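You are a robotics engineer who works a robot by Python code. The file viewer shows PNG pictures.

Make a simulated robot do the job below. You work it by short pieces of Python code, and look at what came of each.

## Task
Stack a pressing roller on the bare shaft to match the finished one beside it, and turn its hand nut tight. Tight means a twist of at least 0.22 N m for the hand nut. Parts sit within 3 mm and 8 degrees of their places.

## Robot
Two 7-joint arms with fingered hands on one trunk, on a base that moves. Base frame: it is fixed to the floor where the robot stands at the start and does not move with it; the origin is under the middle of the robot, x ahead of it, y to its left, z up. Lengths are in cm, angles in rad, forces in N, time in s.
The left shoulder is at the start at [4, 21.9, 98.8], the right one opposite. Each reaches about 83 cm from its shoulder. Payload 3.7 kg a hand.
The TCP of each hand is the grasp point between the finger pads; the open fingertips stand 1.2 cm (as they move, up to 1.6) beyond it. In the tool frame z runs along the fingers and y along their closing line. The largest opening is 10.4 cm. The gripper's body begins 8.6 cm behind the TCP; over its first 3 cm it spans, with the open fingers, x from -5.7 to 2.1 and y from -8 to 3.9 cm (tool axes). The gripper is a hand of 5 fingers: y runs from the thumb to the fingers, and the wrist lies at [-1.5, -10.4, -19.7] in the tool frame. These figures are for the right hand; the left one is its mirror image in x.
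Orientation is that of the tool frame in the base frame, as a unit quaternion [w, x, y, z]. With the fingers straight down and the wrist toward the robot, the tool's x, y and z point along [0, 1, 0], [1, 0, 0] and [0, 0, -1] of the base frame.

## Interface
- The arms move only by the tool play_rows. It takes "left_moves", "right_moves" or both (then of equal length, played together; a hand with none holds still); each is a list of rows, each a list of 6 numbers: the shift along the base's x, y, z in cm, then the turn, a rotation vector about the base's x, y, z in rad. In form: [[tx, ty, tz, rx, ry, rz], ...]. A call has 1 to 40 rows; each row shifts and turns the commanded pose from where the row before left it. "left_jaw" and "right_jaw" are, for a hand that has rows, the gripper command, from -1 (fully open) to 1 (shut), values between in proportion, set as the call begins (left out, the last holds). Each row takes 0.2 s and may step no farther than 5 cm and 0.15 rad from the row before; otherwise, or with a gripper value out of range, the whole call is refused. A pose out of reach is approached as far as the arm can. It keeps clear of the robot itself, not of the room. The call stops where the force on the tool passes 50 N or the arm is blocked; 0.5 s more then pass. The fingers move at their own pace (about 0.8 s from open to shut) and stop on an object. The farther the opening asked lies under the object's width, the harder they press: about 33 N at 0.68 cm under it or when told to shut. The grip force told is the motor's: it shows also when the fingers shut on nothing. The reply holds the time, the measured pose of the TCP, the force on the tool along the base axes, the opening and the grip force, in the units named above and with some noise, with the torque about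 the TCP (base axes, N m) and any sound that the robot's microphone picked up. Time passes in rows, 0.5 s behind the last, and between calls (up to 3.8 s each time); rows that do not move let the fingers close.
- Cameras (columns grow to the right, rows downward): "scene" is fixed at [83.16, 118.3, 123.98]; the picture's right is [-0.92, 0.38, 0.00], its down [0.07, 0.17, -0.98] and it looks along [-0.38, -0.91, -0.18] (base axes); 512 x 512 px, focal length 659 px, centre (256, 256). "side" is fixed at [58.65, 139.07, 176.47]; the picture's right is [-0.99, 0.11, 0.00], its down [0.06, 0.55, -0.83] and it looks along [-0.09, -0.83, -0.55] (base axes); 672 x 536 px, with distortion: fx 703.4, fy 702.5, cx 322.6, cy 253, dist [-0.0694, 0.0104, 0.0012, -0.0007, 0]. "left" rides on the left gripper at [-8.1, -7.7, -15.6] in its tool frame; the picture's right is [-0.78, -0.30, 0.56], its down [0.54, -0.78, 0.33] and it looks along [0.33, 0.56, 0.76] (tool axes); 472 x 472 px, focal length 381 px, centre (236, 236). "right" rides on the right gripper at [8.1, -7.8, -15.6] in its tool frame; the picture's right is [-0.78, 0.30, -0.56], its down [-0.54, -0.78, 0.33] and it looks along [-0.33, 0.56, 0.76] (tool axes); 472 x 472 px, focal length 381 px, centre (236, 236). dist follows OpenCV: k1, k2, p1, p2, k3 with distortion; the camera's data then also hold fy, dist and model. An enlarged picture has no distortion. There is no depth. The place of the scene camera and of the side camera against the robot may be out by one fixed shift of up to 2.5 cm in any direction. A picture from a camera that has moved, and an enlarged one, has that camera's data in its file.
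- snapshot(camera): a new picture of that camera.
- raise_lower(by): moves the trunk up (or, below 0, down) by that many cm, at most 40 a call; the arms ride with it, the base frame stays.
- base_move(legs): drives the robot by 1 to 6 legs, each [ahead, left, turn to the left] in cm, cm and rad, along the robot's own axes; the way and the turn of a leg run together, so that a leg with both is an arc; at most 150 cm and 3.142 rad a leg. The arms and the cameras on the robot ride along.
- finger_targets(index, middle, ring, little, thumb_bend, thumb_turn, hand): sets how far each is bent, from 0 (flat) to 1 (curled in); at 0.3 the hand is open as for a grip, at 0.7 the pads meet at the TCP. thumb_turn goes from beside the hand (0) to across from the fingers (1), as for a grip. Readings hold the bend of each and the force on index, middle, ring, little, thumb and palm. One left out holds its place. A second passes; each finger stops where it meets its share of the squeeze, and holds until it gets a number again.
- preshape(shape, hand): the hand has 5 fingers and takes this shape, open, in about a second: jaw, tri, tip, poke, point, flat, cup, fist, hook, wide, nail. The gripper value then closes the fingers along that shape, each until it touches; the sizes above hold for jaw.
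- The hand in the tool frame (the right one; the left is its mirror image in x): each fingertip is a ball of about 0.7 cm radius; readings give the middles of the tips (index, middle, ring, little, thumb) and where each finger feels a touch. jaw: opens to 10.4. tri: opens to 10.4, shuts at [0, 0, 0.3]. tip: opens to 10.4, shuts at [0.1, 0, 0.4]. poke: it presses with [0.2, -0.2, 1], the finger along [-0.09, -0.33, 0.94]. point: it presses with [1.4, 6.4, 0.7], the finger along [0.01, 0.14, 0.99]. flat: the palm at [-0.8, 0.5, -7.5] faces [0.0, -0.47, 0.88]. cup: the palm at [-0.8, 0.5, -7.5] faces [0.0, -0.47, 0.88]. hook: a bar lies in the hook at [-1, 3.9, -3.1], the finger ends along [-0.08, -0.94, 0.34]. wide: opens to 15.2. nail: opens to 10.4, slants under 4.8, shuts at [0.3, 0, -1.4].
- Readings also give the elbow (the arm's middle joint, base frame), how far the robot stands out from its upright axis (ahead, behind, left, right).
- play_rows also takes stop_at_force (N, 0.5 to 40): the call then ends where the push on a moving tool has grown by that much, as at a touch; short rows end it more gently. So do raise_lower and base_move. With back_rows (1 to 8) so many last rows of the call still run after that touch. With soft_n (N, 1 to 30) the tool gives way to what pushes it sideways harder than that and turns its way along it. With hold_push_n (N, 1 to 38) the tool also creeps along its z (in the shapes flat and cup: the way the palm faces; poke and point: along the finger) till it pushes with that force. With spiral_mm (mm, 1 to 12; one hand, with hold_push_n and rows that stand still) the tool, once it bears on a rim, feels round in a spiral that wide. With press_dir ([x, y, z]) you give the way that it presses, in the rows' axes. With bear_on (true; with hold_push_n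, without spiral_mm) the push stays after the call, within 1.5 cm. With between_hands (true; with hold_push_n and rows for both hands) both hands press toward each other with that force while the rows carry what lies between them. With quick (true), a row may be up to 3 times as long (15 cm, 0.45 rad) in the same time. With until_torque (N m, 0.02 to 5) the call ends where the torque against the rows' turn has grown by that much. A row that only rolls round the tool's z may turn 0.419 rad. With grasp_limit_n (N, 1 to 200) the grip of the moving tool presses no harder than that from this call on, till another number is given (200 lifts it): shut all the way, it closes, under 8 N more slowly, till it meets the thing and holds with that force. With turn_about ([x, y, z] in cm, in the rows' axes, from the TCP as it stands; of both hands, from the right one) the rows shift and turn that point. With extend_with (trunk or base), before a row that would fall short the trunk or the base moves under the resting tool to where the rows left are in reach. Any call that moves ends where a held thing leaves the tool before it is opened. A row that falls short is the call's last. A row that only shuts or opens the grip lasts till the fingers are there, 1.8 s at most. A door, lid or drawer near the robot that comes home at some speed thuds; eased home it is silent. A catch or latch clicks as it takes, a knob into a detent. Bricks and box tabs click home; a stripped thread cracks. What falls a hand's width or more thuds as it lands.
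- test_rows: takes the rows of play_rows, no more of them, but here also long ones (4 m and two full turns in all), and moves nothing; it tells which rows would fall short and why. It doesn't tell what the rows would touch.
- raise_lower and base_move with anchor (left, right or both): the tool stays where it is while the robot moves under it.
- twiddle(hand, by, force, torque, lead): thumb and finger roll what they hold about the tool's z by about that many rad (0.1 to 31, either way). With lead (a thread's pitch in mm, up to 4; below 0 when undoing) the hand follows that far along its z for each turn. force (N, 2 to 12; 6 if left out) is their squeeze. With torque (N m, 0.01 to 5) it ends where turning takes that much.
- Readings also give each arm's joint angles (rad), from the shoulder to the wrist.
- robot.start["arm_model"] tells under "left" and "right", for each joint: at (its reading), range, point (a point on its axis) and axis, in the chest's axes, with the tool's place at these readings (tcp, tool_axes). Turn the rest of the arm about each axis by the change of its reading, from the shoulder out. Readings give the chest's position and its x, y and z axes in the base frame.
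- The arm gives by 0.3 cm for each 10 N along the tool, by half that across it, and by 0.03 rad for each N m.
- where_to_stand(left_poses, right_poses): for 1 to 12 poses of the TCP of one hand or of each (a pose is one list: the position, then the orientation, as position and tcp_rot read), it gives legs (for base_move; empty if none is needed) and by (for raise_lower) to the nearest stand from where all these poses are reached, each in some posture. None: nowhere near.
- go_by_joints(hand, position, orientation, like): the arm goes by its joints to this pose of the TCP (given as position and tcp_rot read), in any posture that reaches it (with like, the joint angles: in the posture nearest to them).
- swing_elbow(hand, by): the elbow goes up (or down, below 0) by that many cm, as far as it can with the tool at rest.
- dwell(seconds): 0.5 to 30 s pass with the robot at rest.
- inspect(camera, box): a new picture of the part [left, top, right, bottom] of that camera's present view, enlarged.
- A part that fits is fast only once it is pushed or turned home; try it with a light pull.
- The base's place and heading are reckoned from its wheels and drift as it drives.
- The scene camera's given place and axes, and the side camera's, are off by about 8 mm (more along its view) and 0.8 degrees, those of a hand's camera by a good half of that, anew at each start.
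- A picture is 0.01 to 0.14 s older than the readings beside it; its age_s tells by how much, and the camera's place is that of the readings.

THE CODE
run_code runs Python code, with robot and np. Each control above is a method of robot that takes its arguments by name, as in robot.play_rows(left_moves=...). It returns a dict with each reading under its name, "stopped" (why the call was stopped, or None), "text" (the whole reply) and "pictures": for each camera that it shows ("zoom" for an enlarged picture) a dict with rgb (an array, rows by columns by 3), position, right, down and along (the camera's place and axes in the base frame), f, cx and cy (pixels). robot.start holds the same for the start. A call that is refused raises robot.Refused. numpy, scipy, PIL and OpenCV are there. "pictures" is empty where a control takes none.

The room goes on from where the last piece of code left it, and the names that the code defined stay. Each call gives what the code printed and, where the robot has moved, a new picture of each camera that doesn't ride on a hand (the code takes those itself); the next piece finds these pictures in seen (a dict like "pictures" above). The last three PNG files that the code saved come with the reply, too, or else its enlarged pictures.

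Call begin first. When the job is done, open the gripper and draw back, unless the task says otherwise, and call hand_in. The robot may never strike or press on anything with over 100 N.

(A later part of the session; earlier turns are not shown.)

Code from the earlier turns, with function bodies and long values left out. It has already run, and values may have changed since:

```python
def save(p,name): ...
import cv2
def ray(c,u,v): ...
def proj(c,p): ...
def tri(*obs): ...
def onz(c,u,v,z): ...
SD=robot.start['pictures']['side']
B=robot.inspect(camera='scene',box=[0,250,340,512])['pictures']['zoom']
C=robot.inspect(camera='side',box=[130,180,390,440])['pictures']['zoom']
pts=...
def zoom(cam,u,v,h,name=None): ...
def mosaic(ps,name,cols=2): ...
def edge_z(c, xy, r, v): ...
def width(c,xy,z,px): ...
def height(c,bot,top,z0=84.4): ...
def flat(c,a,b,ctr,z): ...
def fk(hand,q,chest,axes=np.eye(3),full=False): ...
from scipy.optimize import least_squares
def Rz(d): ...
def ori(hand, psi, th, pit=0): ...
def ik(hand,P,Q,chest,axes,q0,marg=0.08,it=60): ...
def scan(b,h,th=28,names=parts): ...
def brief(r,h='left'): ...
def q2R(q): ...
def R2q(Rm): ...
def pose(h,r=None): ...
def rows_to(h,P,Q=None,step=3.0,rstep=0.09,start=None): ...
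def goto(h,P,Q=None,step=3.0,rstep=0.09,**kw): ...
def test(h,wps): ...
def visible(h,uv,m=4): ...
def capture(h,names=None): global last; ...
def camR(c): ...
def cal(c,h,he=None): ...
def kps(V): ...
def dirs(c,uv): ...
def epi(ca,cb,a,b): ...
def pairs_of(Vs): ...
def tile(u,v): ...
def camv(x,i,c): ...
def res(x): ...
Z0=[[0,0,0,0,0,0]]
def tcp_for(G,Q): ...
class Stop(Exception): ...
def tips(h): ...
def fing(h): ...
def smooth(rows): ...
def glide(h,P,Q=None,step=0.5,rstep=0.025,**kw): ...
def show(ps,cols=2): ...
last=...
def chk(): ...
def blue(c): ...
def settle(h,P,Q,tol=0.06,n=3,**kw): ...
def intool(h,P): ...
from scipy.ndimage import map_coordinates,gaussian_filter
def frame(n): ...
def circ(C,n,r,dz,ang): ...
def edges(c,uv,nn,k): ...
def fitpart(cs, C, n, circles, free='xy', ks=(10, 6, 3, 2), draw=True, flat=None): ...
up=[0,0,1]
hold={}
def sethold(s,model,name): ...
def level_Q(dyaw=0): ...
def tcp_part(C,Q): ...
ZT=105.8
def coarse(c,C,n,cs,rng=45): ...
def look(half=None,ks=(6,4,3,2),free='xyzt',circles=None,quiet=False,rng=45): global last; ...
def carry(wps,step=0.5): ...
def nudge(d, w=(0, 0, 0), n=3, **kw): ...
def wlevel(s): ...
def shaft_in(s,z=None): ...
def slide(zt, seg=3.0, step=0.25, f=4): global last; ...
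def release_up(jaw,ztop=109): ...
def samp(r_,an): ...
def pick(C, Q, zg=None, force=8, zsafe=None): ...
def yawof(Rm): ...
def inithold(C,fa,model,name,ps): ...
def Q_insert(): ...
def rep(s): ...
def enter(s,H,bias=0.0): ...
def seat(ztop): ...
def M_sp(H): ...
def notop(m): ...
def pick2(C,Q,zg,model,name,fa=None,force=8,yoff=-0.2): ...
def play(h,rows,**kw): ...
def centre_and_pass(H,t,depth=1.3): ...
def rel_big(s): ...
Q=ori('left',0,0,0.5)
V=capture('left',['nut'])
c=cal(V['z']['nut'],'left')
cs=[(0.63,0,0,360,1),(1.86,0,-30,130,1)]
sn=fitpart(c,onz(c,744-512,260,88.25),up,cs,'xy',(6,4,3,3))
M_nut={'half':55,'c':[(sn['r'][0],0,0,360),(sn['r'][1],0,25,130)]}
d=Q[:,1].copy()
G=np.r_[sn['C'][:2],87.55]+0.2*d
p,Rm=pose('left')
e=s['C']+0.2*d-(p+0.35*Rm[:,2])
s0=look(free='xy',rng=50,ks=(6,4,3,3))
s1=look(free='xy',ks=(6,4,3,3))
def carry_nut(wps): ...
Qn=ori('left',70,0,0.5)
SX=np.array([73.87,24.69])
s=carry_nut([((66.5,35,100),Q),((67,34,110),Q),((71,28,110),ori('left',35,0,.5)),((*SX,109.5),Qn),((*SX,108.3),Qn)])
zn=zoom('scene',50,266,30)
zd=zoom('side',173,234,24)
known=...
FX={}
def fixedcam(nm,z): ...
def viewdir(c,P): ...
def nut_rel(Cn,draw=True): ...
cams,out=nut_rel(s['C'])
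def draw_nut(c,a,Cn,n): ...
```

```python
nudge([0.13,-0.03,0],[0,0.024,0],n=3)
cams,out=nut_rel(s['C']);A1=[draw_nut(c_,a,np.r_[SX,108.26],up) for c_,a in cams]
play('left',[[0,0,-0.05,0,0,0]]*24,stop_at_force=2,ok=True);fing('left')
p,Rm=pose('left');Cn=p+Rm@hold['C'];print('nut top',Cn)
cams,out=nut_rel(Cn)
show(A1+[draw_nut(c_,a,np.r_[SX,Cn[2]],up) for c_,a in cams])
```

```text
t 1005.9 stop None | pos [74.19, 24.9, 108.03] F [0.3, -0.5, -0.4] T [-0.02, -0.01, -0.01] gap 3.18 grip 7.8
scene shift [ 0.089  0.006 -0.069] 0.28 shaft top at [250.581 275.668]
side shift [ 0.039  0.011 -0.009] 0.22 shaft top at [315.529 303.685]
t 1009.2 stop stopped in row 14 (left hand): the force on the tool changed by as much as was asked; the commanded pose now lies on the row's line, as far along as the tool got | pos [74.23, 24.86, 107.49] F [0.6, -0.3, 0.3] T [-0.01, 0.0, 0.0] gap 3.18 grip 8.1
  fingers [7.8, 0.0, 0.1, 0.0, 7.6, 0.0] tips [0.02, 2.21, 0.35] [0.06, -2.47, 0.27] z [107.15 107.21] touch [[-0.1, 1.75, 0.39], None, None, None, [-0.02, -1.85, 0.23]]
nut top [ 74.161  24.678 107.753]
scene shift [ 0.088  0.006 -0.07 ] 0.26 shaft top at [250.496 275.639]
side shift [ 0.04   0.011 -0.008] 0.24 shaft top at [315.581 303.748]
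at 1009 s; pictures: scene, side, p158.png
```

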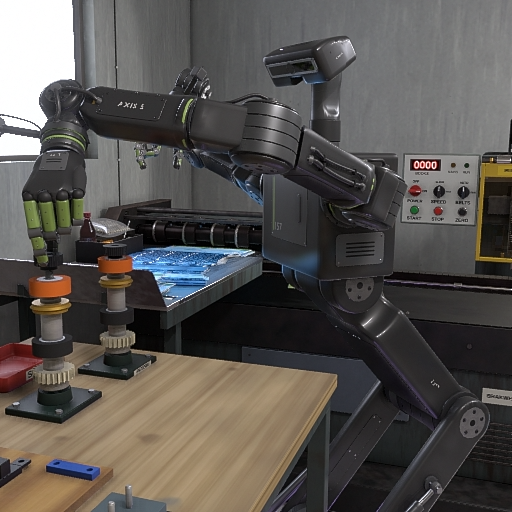

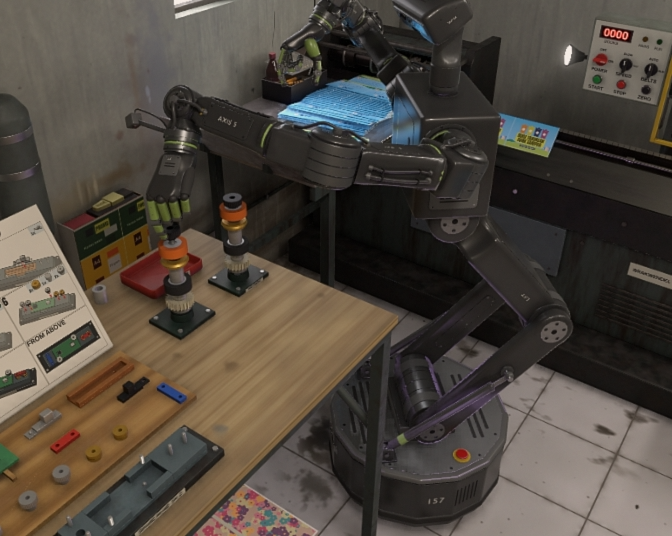

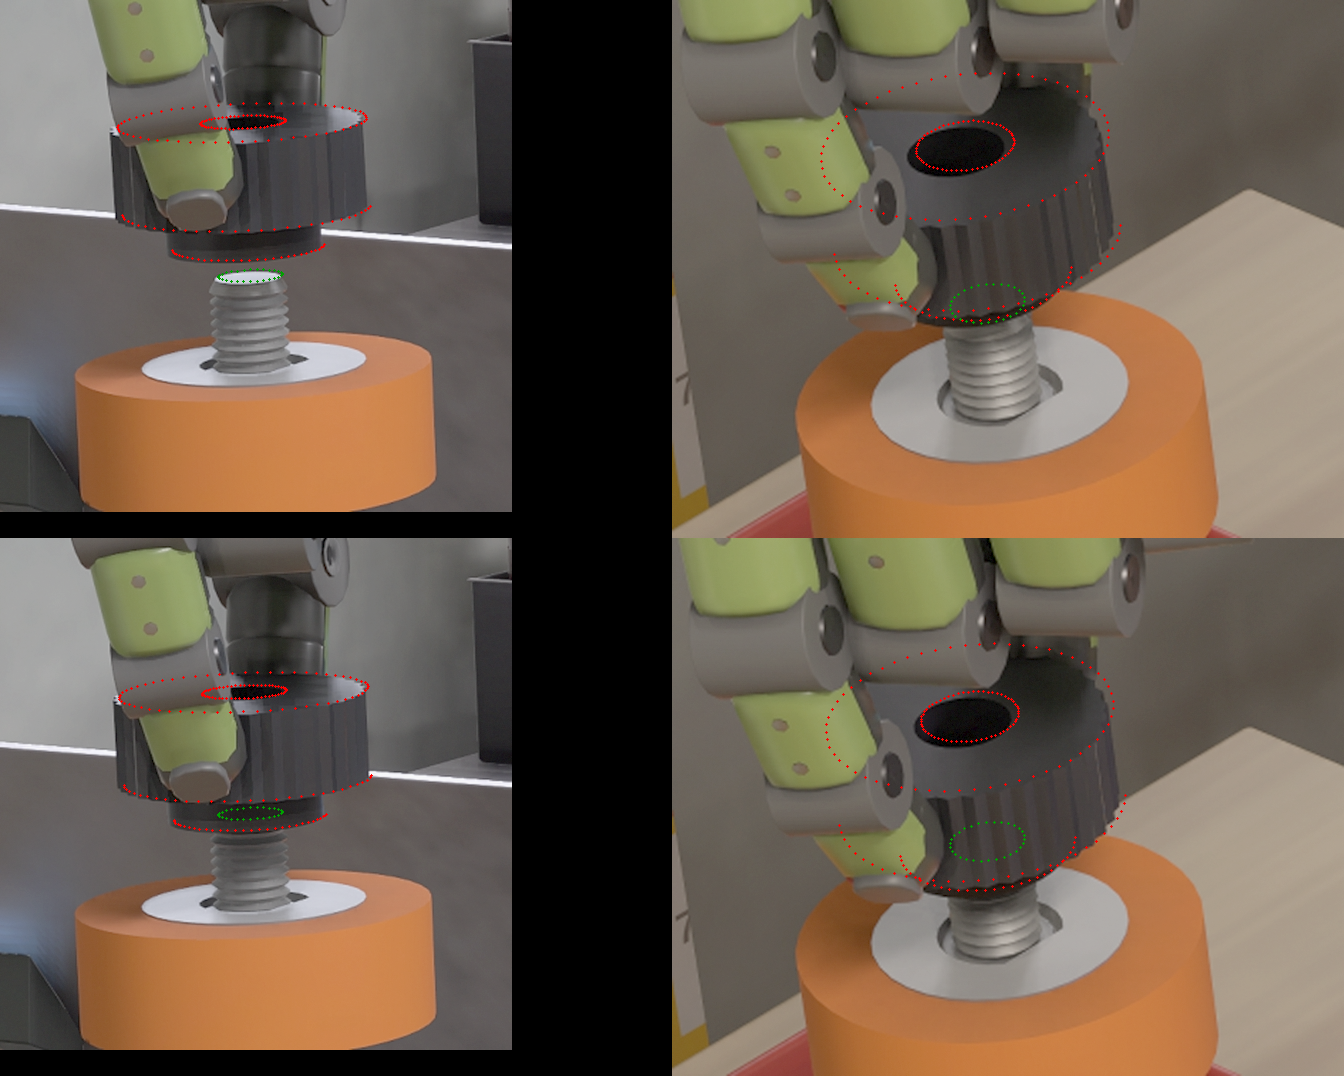

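```python
def turn(deg,push=3,step=0.06,**kw):
    p,Rm=pose('left');o=Rm@np.array([0,-0.1,0]);n=int(np.ceil(abs(np.radians(deg))/step))
    a=dict(turn_about=[float(o[0]),float(o[1]),0.0])
    if push:a.update(hold_push_n=push,press_dir=[0,0,-1])
    return play('left',[[0,0,0,0,0,-float(np.radians(deg))/n]]*n,**a,**kw)
ims=[]
for i in range(3):
    turn(45,until_torque=0.15);fing('left');print('   yaw',yawof(pose('left')[1]),last['left_joint angles'])
    ims.append(zoom('scene',50,268,26))
    if np.linalg.norm(last['left_ft_force'][:2])>5:break
show(ims,3)
```

```text
t 1012.3 stop None | pos [74.16, 24.69, 107.01] F [0.7, -3.4, 2.4] T [0.0, -0.03, 0.04] gap 3.22 grip 7.9
  fingers [7.6, 0.0, 0.0, 0.0, 8.9, 0.1] tips [0.01, 2.12, 0.37] [-0.11, -2.5, 0.3] z [106.641 106.706] touch [[-0.06, 1.7, 0.34], None, None, None, [-0.09, -2.03, 0.26]]
   yaw 25.1628025651879 [1.92, 0.778, -1.669, 1.477, 1.21, -1.48, 1.122]
t 1015.4 stop None | pos [74.17, 24.49, 106.93] F [-1.1, -1.8, 0.4] T [-0.06, -0.05, 0.0] gap 3.21 grip 8.1
  fingers [7.2, 0.0, 0.0, 0.1, 7.9, 0.0] tips [-0.16, 2.27, 0.46] [0.0, -2.52, 0.32] z [106.461 106.617] touch [[-0.13, 1.68, 0.45], None, None, None, [0.03, -1.9, 0.36]]
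   yaw -19.629534533375256 [1.806, 0.897, -1.496, 1.384, 1.55, -1.218, 0.168]
t 1018.6 stop None | pos [74.15, 24.51, 106.88] F [-3.2, -3.4, 0.9] T [-0.05, 0.0, 0.04] gap 3.21 grip 7.9
  fingers [8.5, 0.1, 0.0, 0.0, 7.4, 0.0] tips [-0.02, 2.21, 0.42] [-0.1, -2.37, 0.26] z [106.464 106.614] touch [[-0.09, 1.78, 0.44], None, None, None, [-0.01, -1.78, 0.31]]
   yaw -64.70731832865015 [1.702, 0.737, -1.299, 0.92, 1.934, -1.497, -0.888]
at 1019 s; pictures: scene, side, p159.png
```

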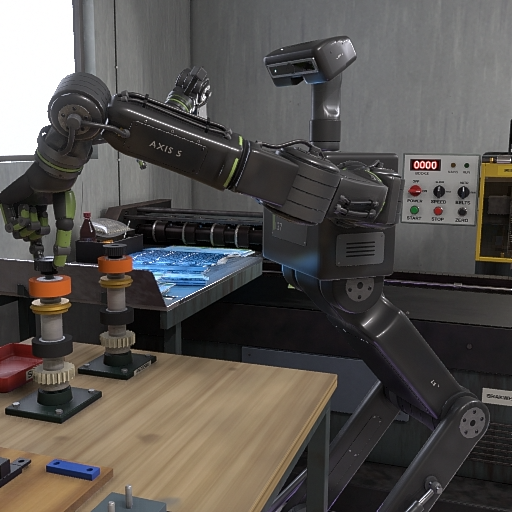

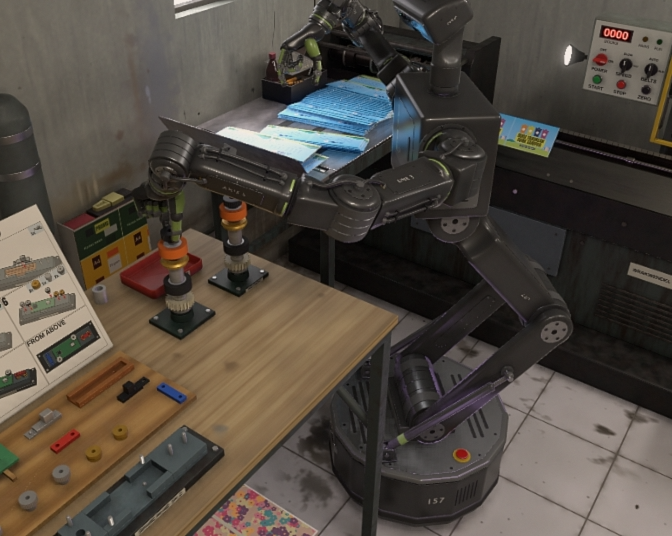

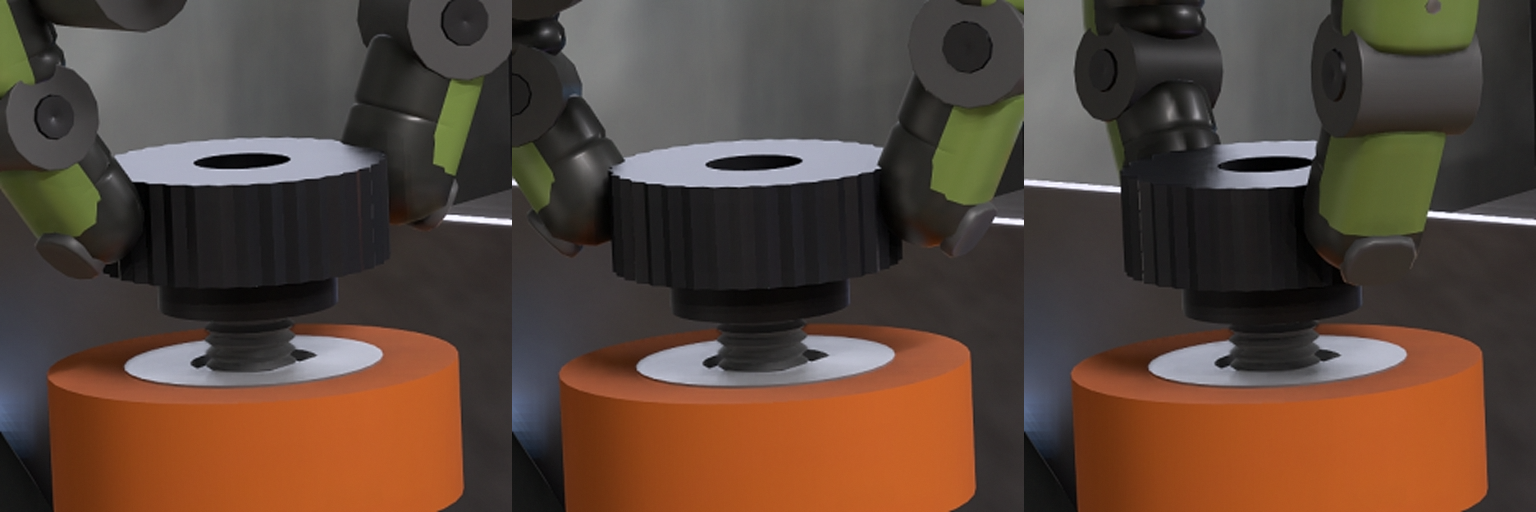

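```python
play('left',[[-0.05,-0.055,0,0,0,0]]*2+Z0*2)
z_a=zoom('scene',50,268,26)
play('left',[[0,0,0.05,0,0,0]]*10,stop_at_force=4,ok=True);fing('left')
last=robot.dwell(seconds=0.6);brief(last)
z_b=zoom('scene',50,268,26)
show([z_a,z_b])
```

```text
t 1019.4 stop None | pos [73.99, 24.53, 106.84] F [-1.3, -1.2, 2.4] T [-0.07, -0.04, 0.01] gap 3.23 grip 8.2
t 1022.0 stop stopped in row 10 (left hand): the force on the tool changed by as much as was asked; the commanded pose now lies on the row's line, as far along as the tool got | pos [74.02, 24.48, 106.79] F [1.1, -2.1, -2.1] T [-0.04, -0.03, 0.02] gap 3.2 grip 8.1
  fingers [8.3, 0.0, 0.0, 0.1, 6.3, 0.0] tips [0.01, 2.32, 0.39] [-0.01, -2.37, 0.31] z [106.404 106.476] touch [[-0.12, 1.8, 0.42], None, None, None, [0.02, -1.77, 0.28]]
t 1022.5 stop None | pos [74.04, 24.48, 106.8] F [-0.5, -2.4, -2.6] T [-0.06, -0.04, 0.04] gap 3.2 grip 7.9
at 1023 s; pictures: scene, side, p160.png
```

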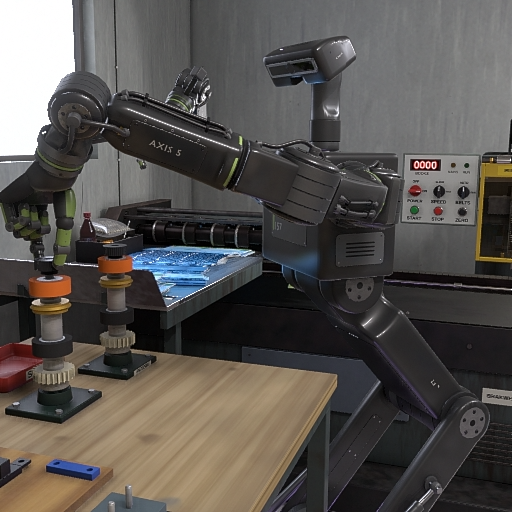

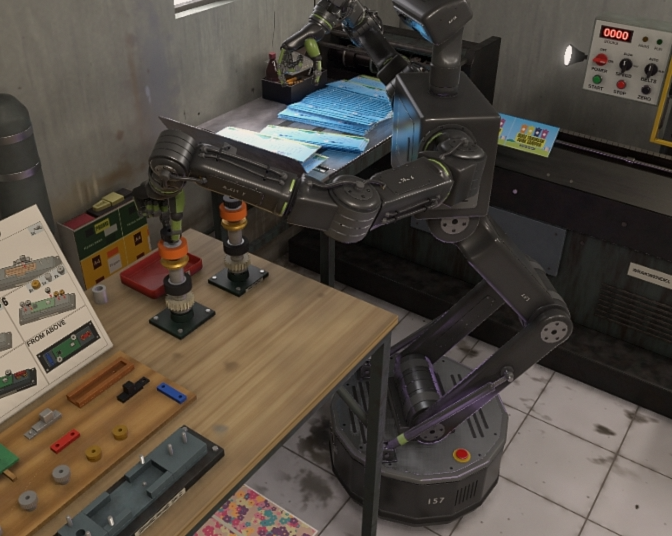

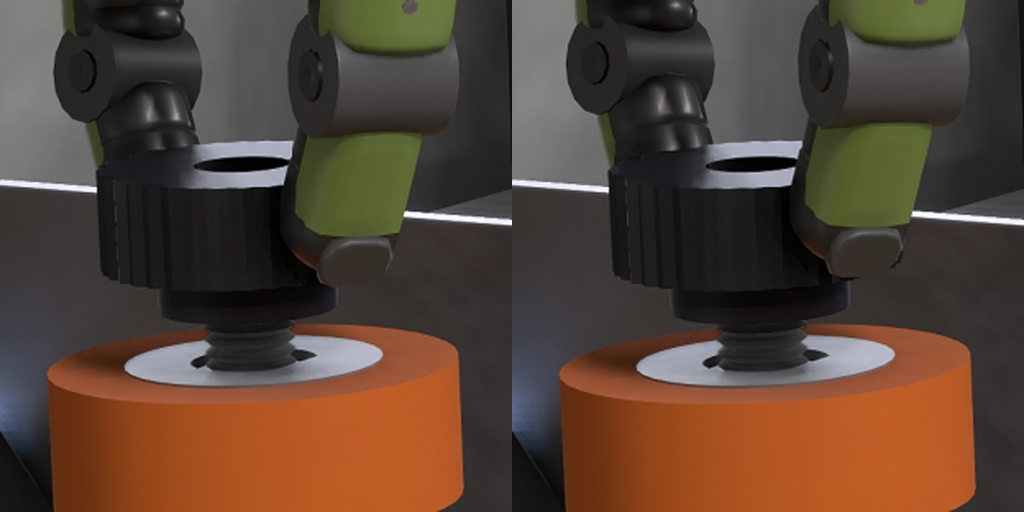

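```python
play('left',[[0,0,-0.1,0,0,0]]*2,show=False)
play('left',Z0*4,jaw=0.0)
Q0=ori('left',10,0,0)
glide('left',(74.05,24.58,106.85),Q0,step=0.3,rstep=0.07,stop_at_force=4)
settle('left',np.array([74.05,24.58,106.85]),Q0);brief(last)
z_a=zoom('scene',50,268,26)
last=robot.twiddle(hand='left',by=12.5,force=6,torque=0.12,lead=1.75);print(last['text'].split('\n')[-3:]);brief(last);fing('left')
show([z_a,zoom('scene',50,268,26),zoom('left',247,305,70)],3)
```

```text
t 1024.9 stop None | pos [74.12, 24.64, 106.69] F [-0.1, -0.4, 0.4] T [0.02, -0.03, -0.03] gap 5.22 grip 0.1
t 1029.9 stop None | pos [74.02, 24.54, 106.81] F [0.6, 0.4, -0.6] T [0.02, 0.02, 0.02] gap 5.22 grip 0.0
t 1030.6 stop None | pos [74.06, 24.57, 106.86] F [0.2, -0.7, 1.0] T [-0.03, 0.03, 0.01] gap 5.22 grip 0.0
['stops so far: 1, the hardest at 56 N', 'fingers rolled: 12.479', 'strokes: 20']
t 1073.1 stop None | pos [74.03, 24.64, 106.54] F [1.0, 0.0, 0.3] T [-0.01, 0.0, 0.02] gap 4.06 grip 0.0
  fingers [0.0, 0.1, 0.0, 0.0, 0.0, 0.0] tips [0.0, 2.82, 0.39] [-0.06, -2.84, 0.29] z [106.149 106.251] touch None
at 1073 s; pictures: scene, side, p161.png
```

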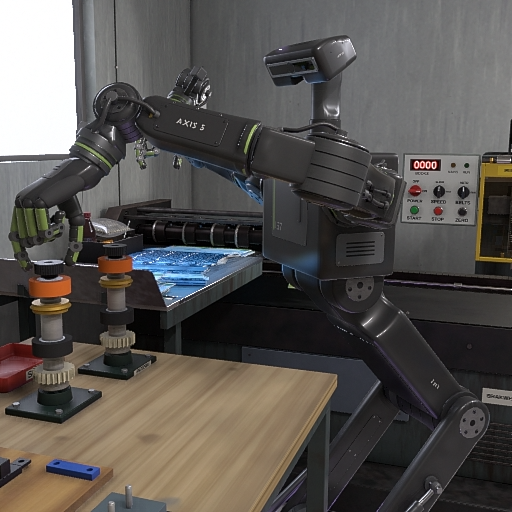

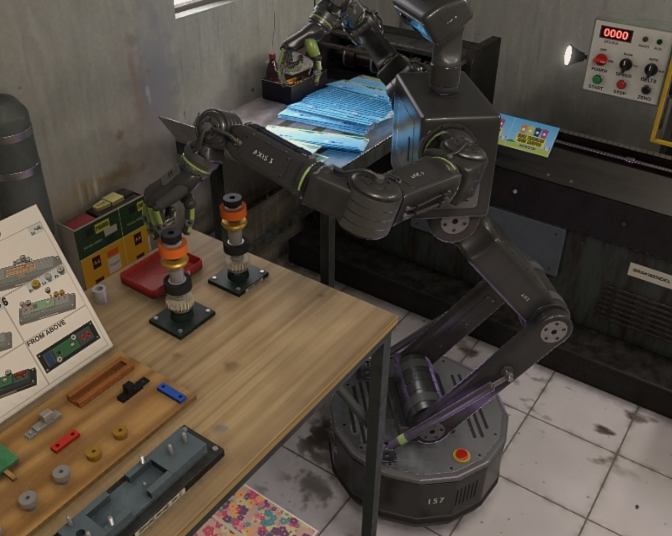

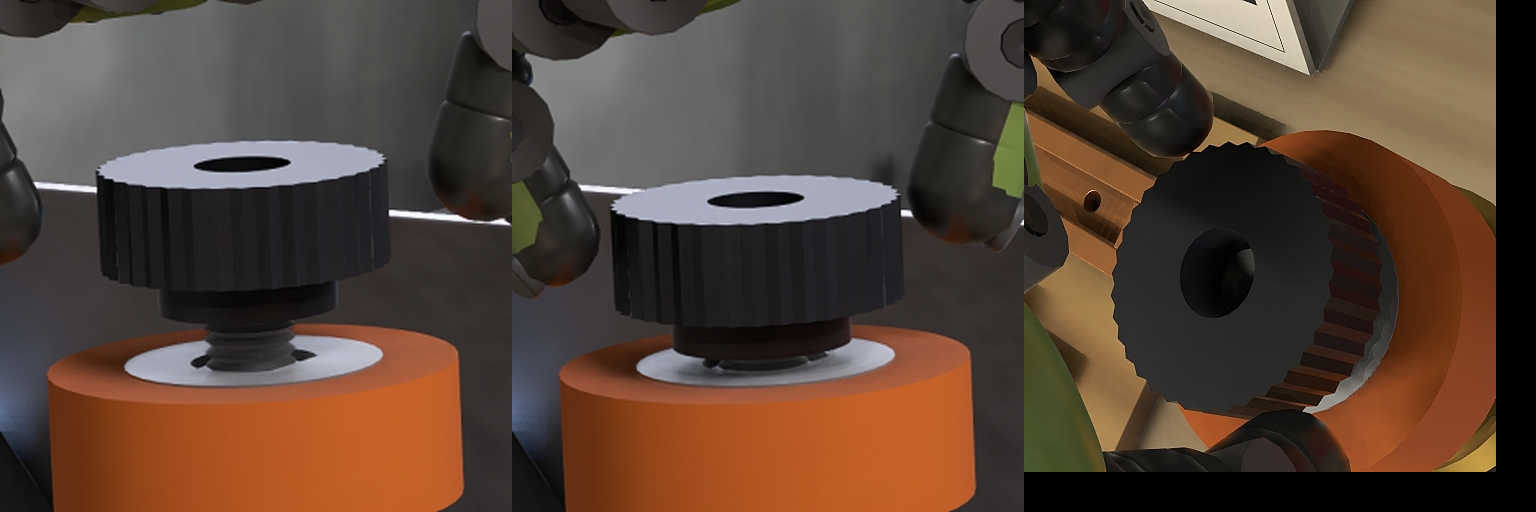

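```python
play('left',[[0,0,-0.1,0,0,0]]*2+Z0)
last=robot.twiddle(hand='left',by=10,force=6,torque=0.12,lead=2.3);print(last['stopped'],last['text'].split('\n')[-4:]);brief(last);fing('left')
show([zoom('scene',50,270,26),zoom('scene',115,256,22),zoom('left',247,305,70)],3)
```

```text
t 1074.1 stop None | pos [74.03, 24.65, 106.31] F [-0.3, -0.4, 0.8] T [0.02, 0.01, 0.02] gap 4.13 grip 0.0
the twist at the wrist rose to the torque asked for ['stops so far: 1, the hardest at 56 N', 'fingers rolled: 6.859', 'strokes: 14', 'stopped: the twist at the wrist rose to the torque asked for']
t 1117.1 stop the twist at the wrist rose to the torque asked for | pos [74.08, 24.54, 106.52] F [-0.5, 0.0, 0.1] T [0.02, 0.01, -0.01] gap 4.26 grip 0.0
  fingers [0.0, 0.0, 0.0, 0.0, 0.0, 0.1] tips [0.11, 3.01, 0.42] [0.0, -3.01, 0.23] z [106.094 106.296] touch None
at 1117 s; pictures: scene, side, p162.png
```

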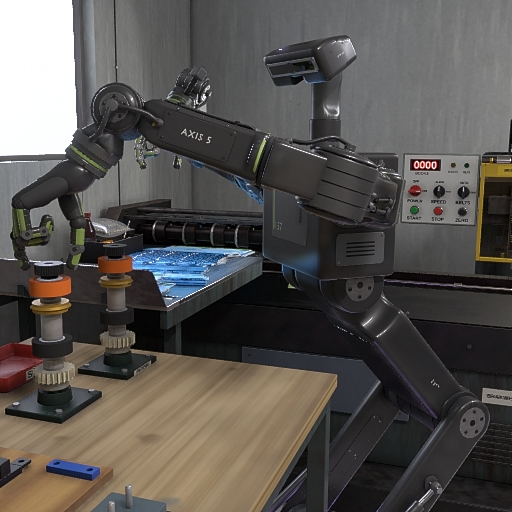

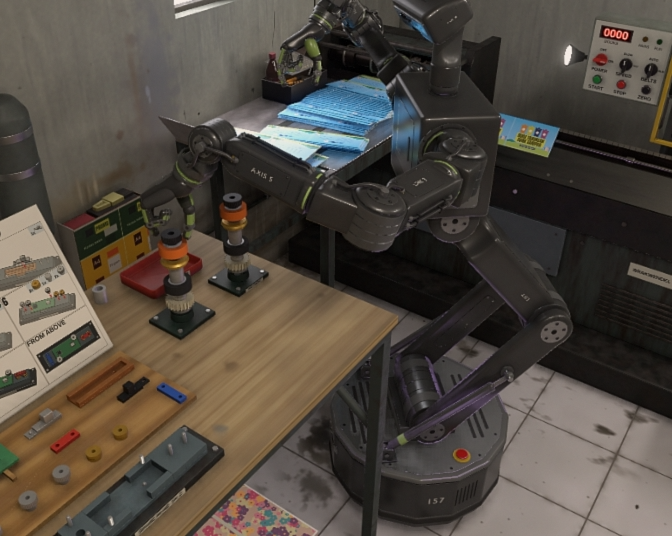

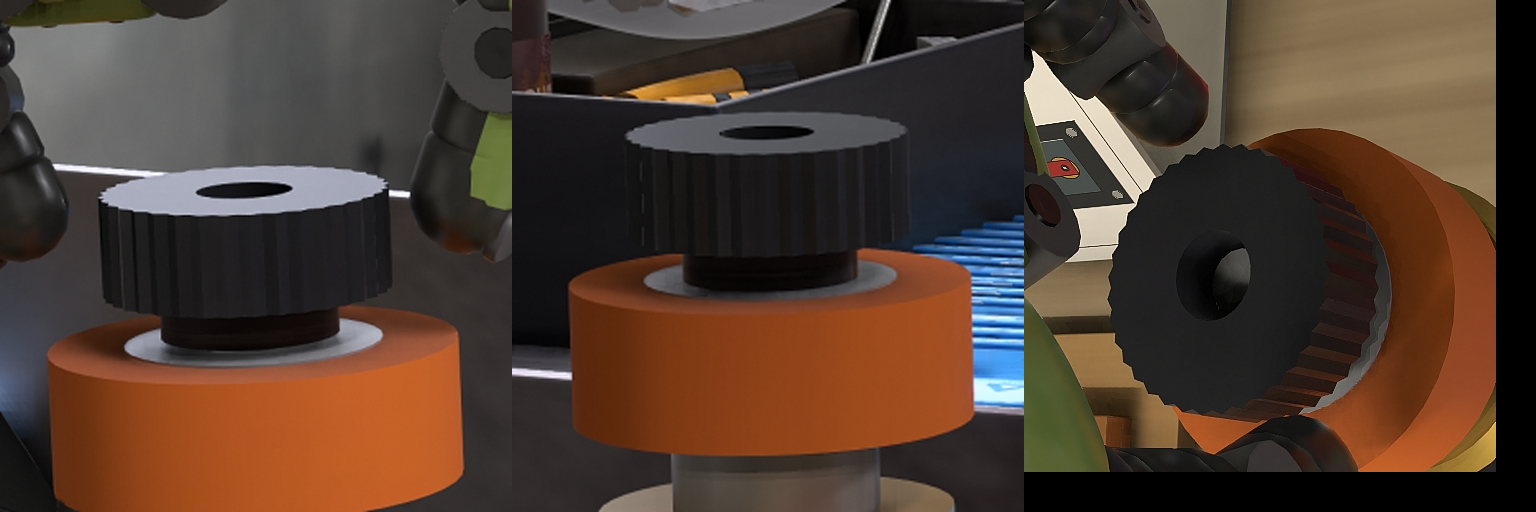

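```python
z_a=zoom('scene',50,277,13);z_p=zoom('scene',115,257,12)
print(yawof(pose('left')[1]))
Q0=ori('left',55,0,0.5);P0=np.array([74.02,24.64,106.15])
play('left',Z0*3,jaw=0.0,show=False)
glide('left',P0,Q0,step=0.3,rstep=0.07,stop_at_force=4);settle('left',P0,Q0)
play('left',Z0*6,jaw=1,grasp_limit_n=18);fing('left')
last=robot.dwell(seconds=1.0);brief(last)
show([z_a,z_p,zoom('scene',50,270,26)],3)
```

```text
-16.993202769990095
t 1122.9 stop None | pos [74.06, 24.62, 106.07] F [-0.5, -0.3, -0.4] T [0.0, 0.01, 0.01] gap 5.08 grip 0.0
t 1127.5 stop None | pos [74.07, 24.83, 106.14] F [-1.4, 0.2, -0.1] T [0.02, 0.0, -0.01] gap 2.98 grip 18.2
  fingers [17.1, 0.0, 0.0, 0.1, 17.6, 0.0] tips [-0.21, 1.97, 0.39] [-0.01, -2.58, 0.36] z [105.773 105.749] touch [[-0.12, 1.74, 0.45], None, None, None, [-0.07, -2.14, 0.29]]
t 1128.5 stop None | pos [74.06, 24.84, 106.16] F [-0.9, -0.7, 0.5] T [0.03, 0.01, -0.03] gap 2.92 grip 18.2
at 1129 s; pictures: scene, side, p163.png
```

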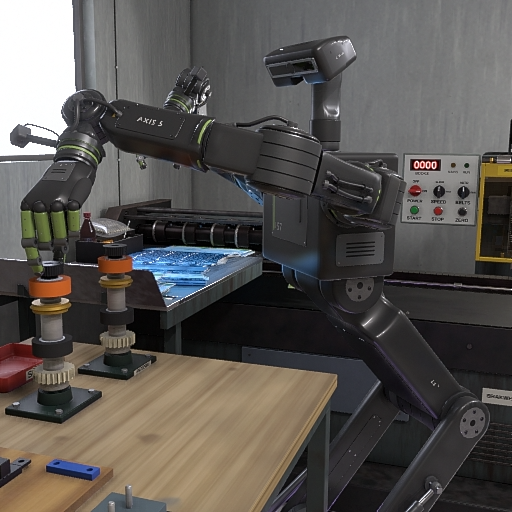

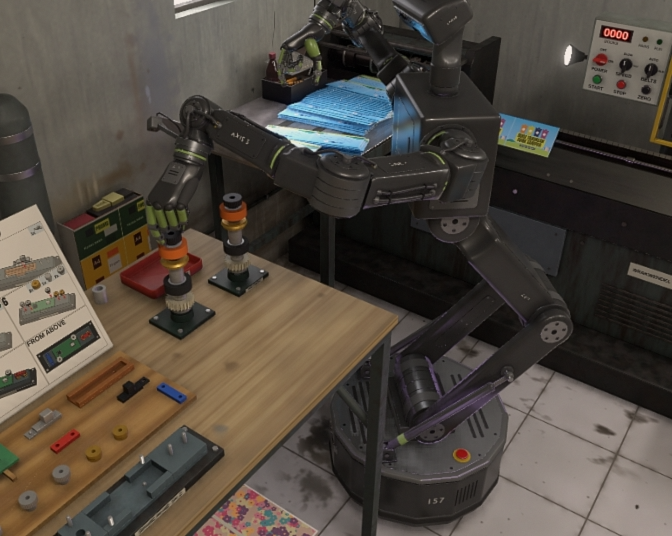

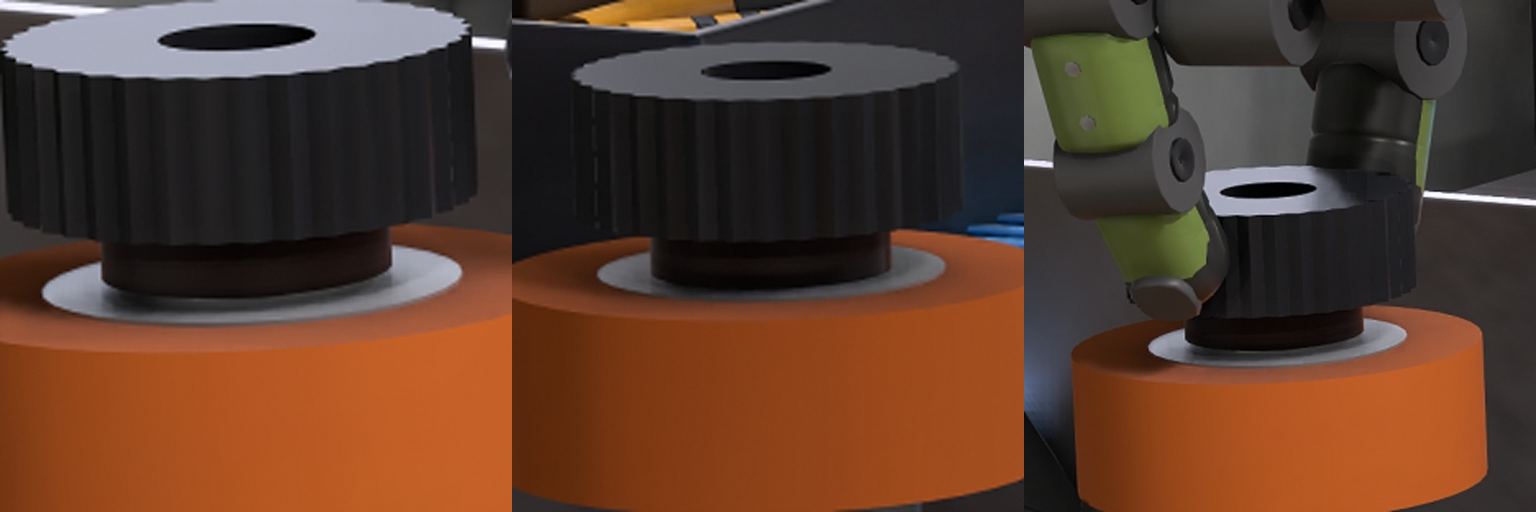

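```python
def tz(n=2):
    global last
    v=[]
    for _ in range(n):last=robot.dwell(seconds=0.6);v.append(last['left_ft_torque'][2])
    return float(np.mean(v))
t0=tz(3);print('zero',t0)
for i in range(14):
    turn(4,push=0,step=0.025,until_torque=0.25,ok='any',show=False);st=last['stopped'];q=tz()
    print(i,'yaw',round(yawof(pose('left')[1]),1),'Tz',round(q,3),'F',last['left_ft_force'],last['left_finger forces'],last['left_finger_gap'],last['left_fingertips'][0],last['left_fingertips'][4],st)
    if abs(q)>0.28 or np.linalg.norm(last['left_ft_force'])>10:break
show([zoom('scene',50,270,26),zoom('left',247,305,70)],3)
```

```text
zero -0.10666666666666667
0 yaw 50.8 Tz -0.07 F [-0.8, 0.5, -0.2] [17.3, 0.0, 0.0, 0.0, 17.8, 0.0] 2.91 [-0.1, 2.07, 0.34] [-0.14, -2.56, 0.34] None
1 yaw 47.4 Tz 0.09 F [-0.1, -1.1, 0.7] [16.9, 0.1, 0.0, 0.1, 17.5, 0.0] 2.89 [0.04, 2.01, 0.36] [-0.17, -2.54, 0.28] None
2 yaw 43.7 Tz 0.245 F [-1.0, -1.2, 0.2] [16.4, 0.1, 0.1, 0.0, 17.5, 0.0] 2.86 [0.04, 2.01, 0.36] [-0.04, -2.54, 0.28] None
3 yaw 39.4 Tz 0.28 F [0.8, -2.5, 0.7] [17.2, 0.0, 0.0, 0.0, 17.6, 0.1] 2.9 [-0.12, 2.0, 0.41] [0.23, -2.45, 0.33] None
4 yaw 35.7 Tz 0.29 F [1.4, -0.8, 0.5] [18.1, 0.0, 0.0, 0.1, 17.4, 0.0] 2.94 [-0.07, 2.05, 0.42] [0.06, -2.49, 0.31] None
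at 1141 s; pictures: scene, side, p164.png
```

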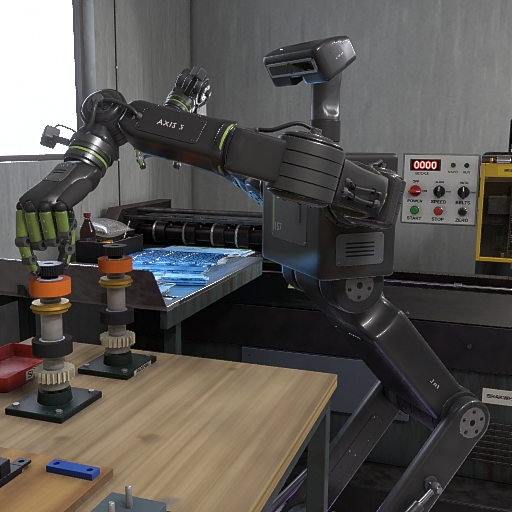

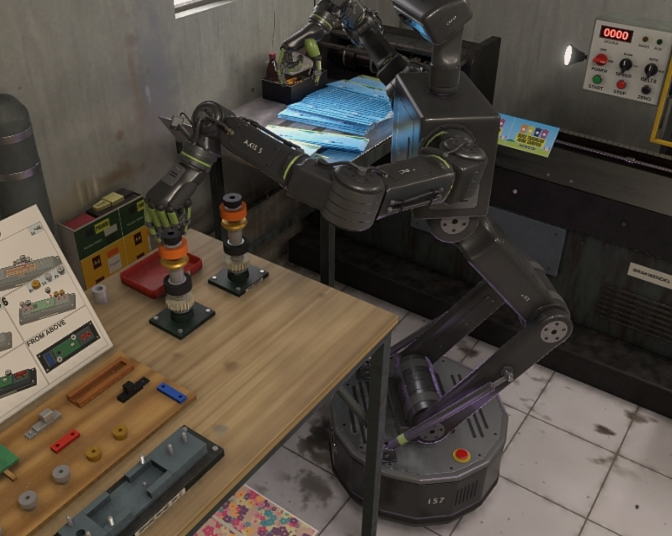

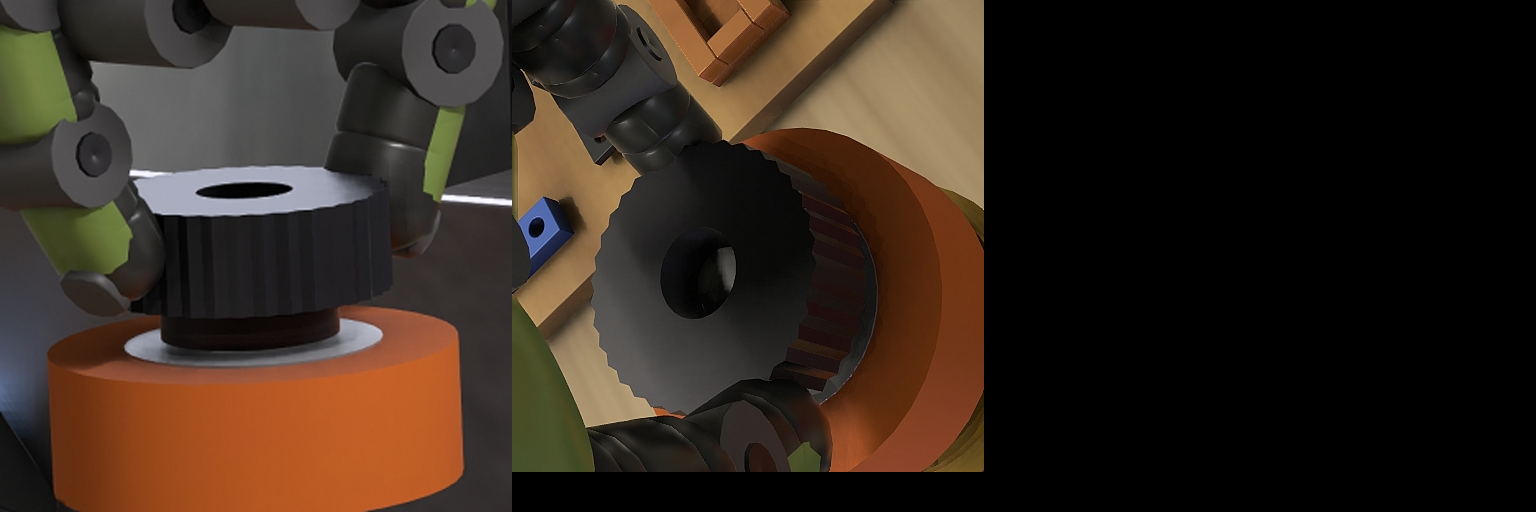

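```python
def knurl():
    z=zoom('scene',49,268,22);c_=fixedcam('scene',z);c_=dict(c_);c_['position']=c_['position']+[0.089,0.006,-0.069]
    a=viewdir(c_,np.r_[SX,106]);an=np.arange(a-8,a+55,0.25)
    im=np.asarray(z['rgb']).astype(float).mean(2);prof=0
    for zz in np.arange(105.35,106.2,0.05):
        uv=proj(c_,circ(np.r_[SX,zz],up,1.865,0,an))-0.5;prof=prof+map_coordinates(im,[uv[:,1],uv[:,0]],order=1)
    prof=prof/gaussian_filter(prof,24)-1;w=np.hanning(len(an))
    zc=np.sum(w*prof*np.exp(1j*np.radians(an)*36));return round(np.degrees(np.angle(zc))/36,2),round(abs(zc)/w.sum(),3),z
k0=knurl();print(k0[:2]);ims=[k0[2]]
for i in range(2):
    turn(3,push=0,step=0.02,until_torque=0.15,ok='any',show=False);q=tz();k1=knurl();ims.append(k1[2])
    print('yaw',round(yawof(pose('left')[1]),1),'Tz',round(q,3),'knurl',k1[:2],last['left_finger forces'],last['left_touch'])
    if q>0.36:break
show([np.clip(np.asarray(i['rgb']).astype(float)**0.6*14,0,255) for i in ims],3)
```

```text
(np.float64(1.96), np.float64(0.043))
yaw 32.9 Tz 0.315 knurl (np.float64(1.98), np.float64(0.043)) [17.8, 0.0, 0.1, 0.0, 17.4, 0.0] [[-0.15, 1.69, 0.4], None, None, None, [-0.06, -2.04, 0.32]]
yaw 29.8 Tz 0.33 knurl (np.float64(0.09), np.float64(0.038)) [18.4, 0.0, 0.1, 0.0, 17.7, 0.0] [[-0.07, 1.72, 0.32], None, None, None, [-0.11, -2.05, 0.3]]
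at 1145 s; pictures: scene, side, p165.png
```

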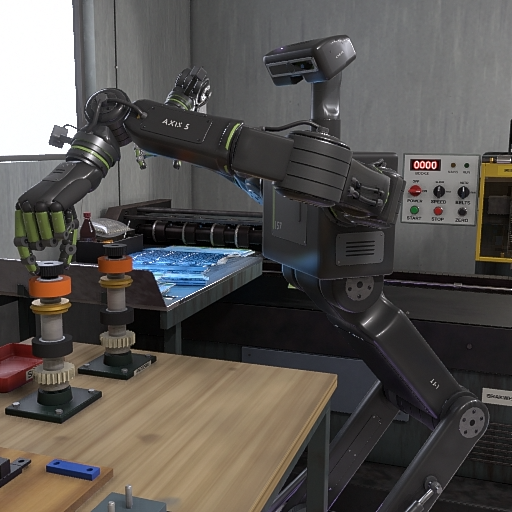

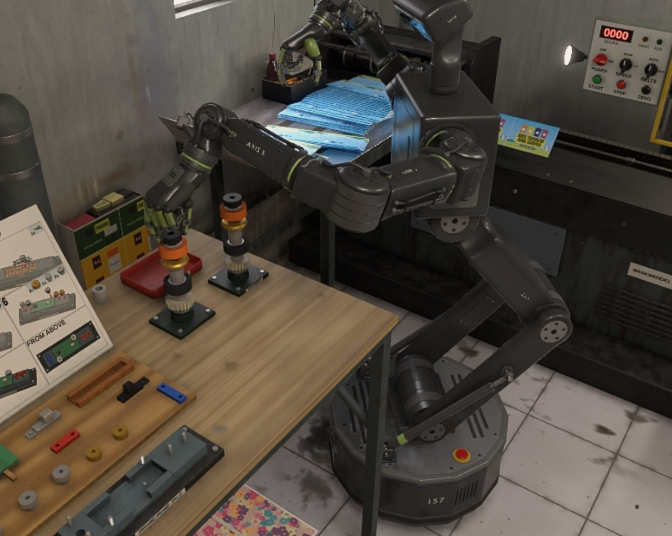

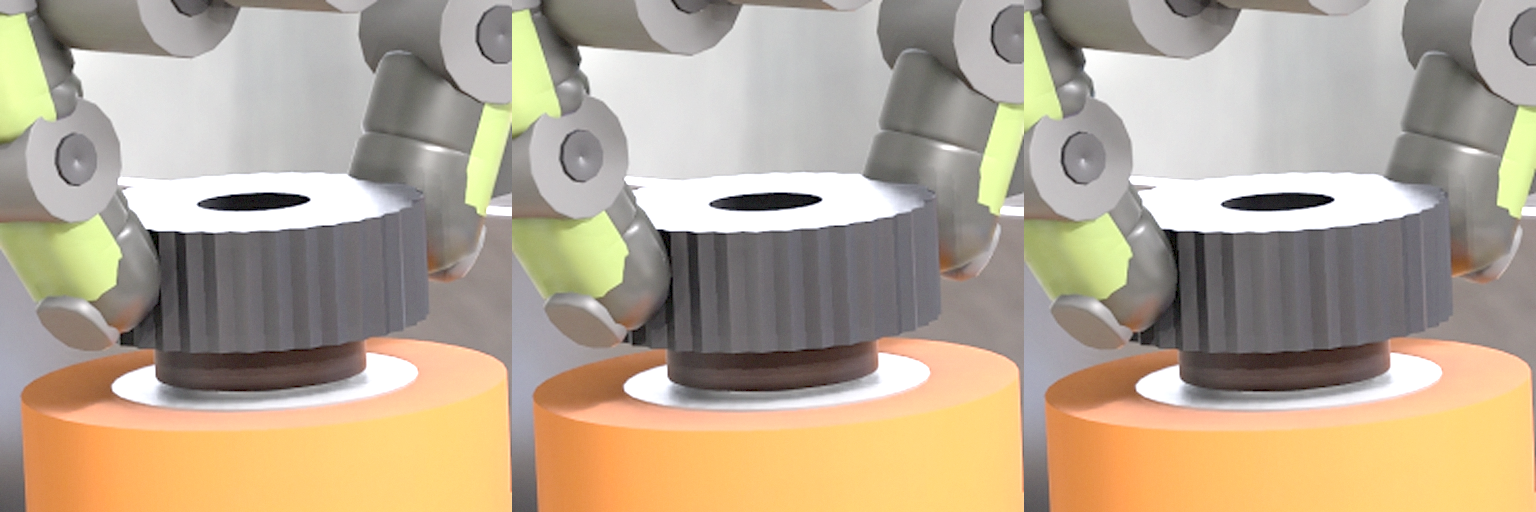

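```python
kA=knurl()[:2]
play('left',Z0*5,jaw=-0.4);fing('left')
play('left',[[0,0,0.4,0,0,0]]*6,stop_at_force=4)
p,_=pose('left');goto('left',(p[0],p[1],117),step=1.5)
goto('left',(56,36,119),ori('left',10,15),step=2)
print('knurl before/after release',kA,knurl()[:2])
parts_=[('bearing bot',2.0,89.3),('gear bot',2.79,90.5),('gear top',2.79,92.0),('black bot',2.69,94.15),('black top',2.69,96.1),('brass bot',2.4,100.1),('brass top',2.4,101.25),('orange bot',2.69,102.45),('orange top',2.69,104.35),('nut head bot',1.87,105.1),('nut top',1.87,106.5)]
imgs=[]
for nm,xy,box in(('mine',SX,(52,335,82)),('pattern',np.array([62.55,12.05]),(117,307,70))):
    z=zoom('scene',*box);imgs.append(z);c_=fixedcam('scene',z);a=viewdir(c_,np.r_[xy,96]);o=[]
    for lab,r_,z0 in parts_:
        f_=fitpart(c_,np.r_[xy,z0],up,[(r_,0,a-45,a+45,0)],'z',(5,3,2));o.append(round(float(f_['C'][2]),2))
    print(nm,o)
show(imgs+[zoom('side',205,262,80)],3)
```

```text
t 1146.6 stop None | pos [74.09, 24.79, 106.25] F [-0.3, -0.1, -0.5] T [0.01, 0.01, 0.0] gap 7.41 grip 0.1
  fingers [0.0, 0.1, 0.0, 0.1, 0.0, 0.0] tips [0.02, 4.37, 0.36] [0.0, -4.54, 0.28] z [105.929 105.929] touch None
t 1148.1 stop None | pos [74.17, 24.79, 108.62] F [-0.4, 0.0, 0.4] T [-0.02, 0.02, -0.06] gap 7.41 grip 0.0
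t 1149.7 stop None | pos [74.0, 24.71, 117.01] F [-0.1, 0.2, 0.1] T [0.01, 0.03, -0.04] gap 7.41 grip 0.0
t 1153.0 stop None | pos [56.14, 36.06, 119.02] F [-0.2, -0.1, 0.9] T [0.01, 0.01, -0.02] gap 7.41 grip 0.2
knurl before/after release (np.float64(0.07), np.float64(0.037)) (np.float64(0.18), np.float64(0.044))
mine [89.23, 90.56, 91.94, 94.09, 96.01, 100.06, 101.27, 102.5, 104.42, 105.15, 106.55]
pattern [89.18, 90.49, 91.89, 94.07, 96.29, 100.06, 101.24, 102.5, 104.44, 105.07, 106.46]
at 1153 s; pictures: scene, side, p166.png
```

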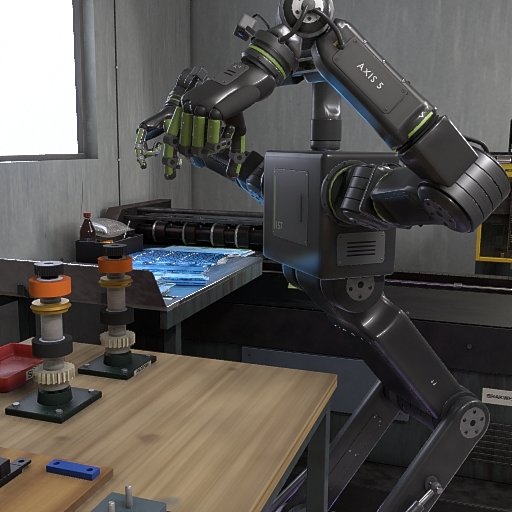

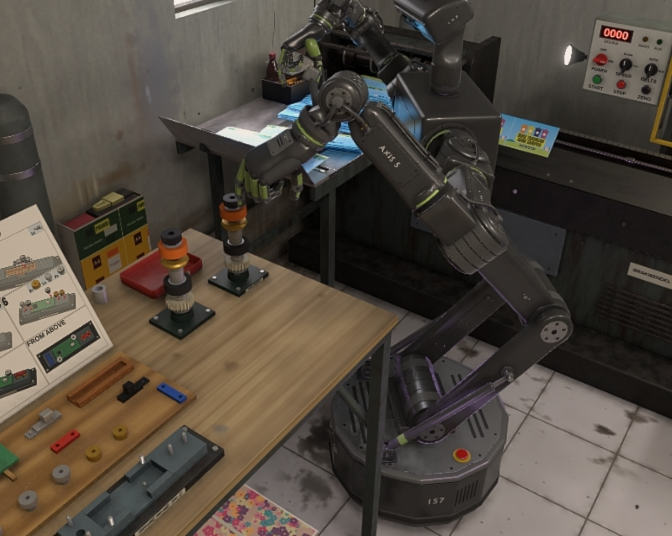

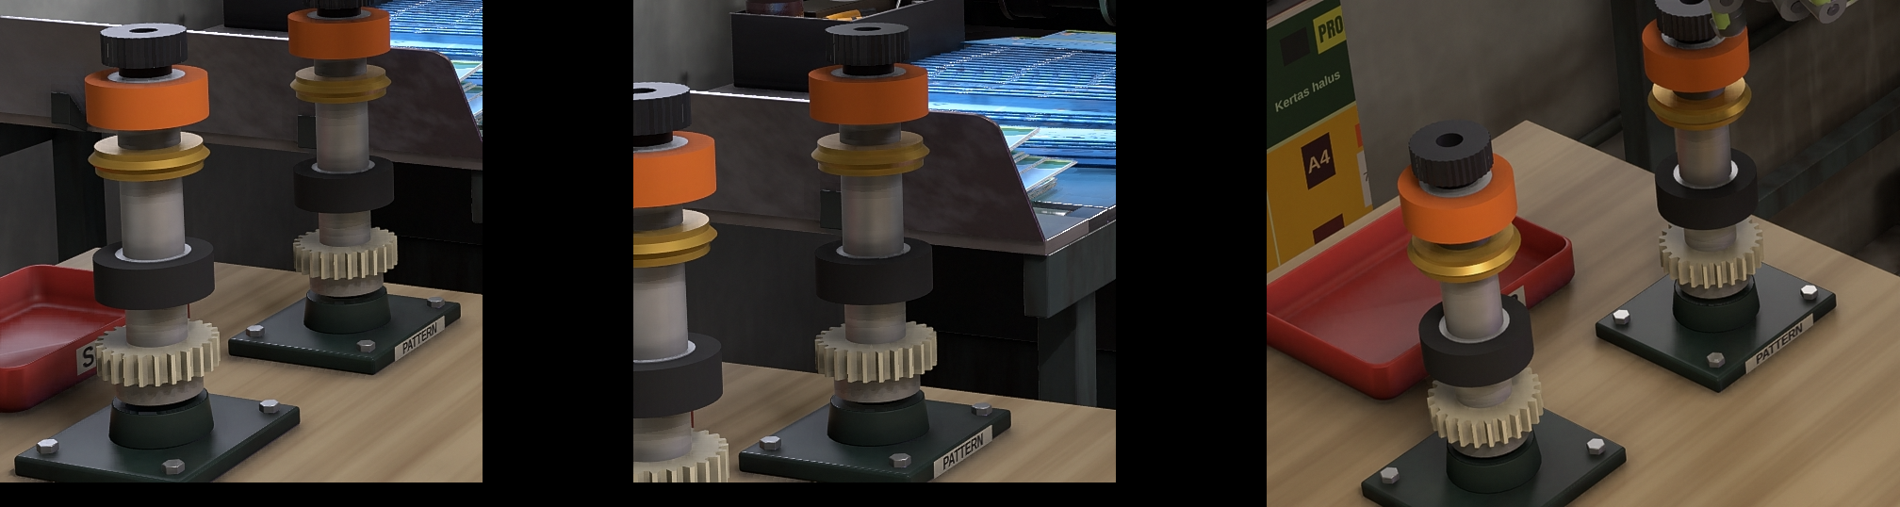

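```python
goto('left',(48,30,121),ori('left',0,15),step=2,jaw=-1)
play('right',Z0*3,jaw=-1)
last=robot.dwell(seconds=3)
now=robot.snapshot(camera='side')['pictures']['side']
a_=np.asarray(SD['rgb']).astype(float)[170:536,0:420];b_=np.asarray(now['rgb']).astype(float)[170:536,0:420]
df=np.clip(np.abs(gaussian_filter(a_,(1,1,0))-gaussian_filter(b_,(1,1,0)))*4,0,255)
show([cv2.resize(x.astype(np.uint8),None,fx=1.5,fy=1.5) for x in(a_,b_,df)],3)
print('knurl',knurl()[:2]);show([zoom('scene',85,335,85)],1)
```

```text
t 1154.8 stop None | pos [47.94, 30.16, 120.92] F [0.8, 0.1, 0.6] T [-0.02, 0.02, -0.02] gap 9.9 grip 0.2
t 1156.2 stop None | pos [46.0, -21.96, 117.76] F [0.5, -0.8, -0.1] T [-0.03, -0.01, 0.03] gap 9.99 grip 0.1
knurl (np.float64(0.14), np.float64(0.04))
at 1159 s; pictures: scene, side, p167.png, p168.png
```

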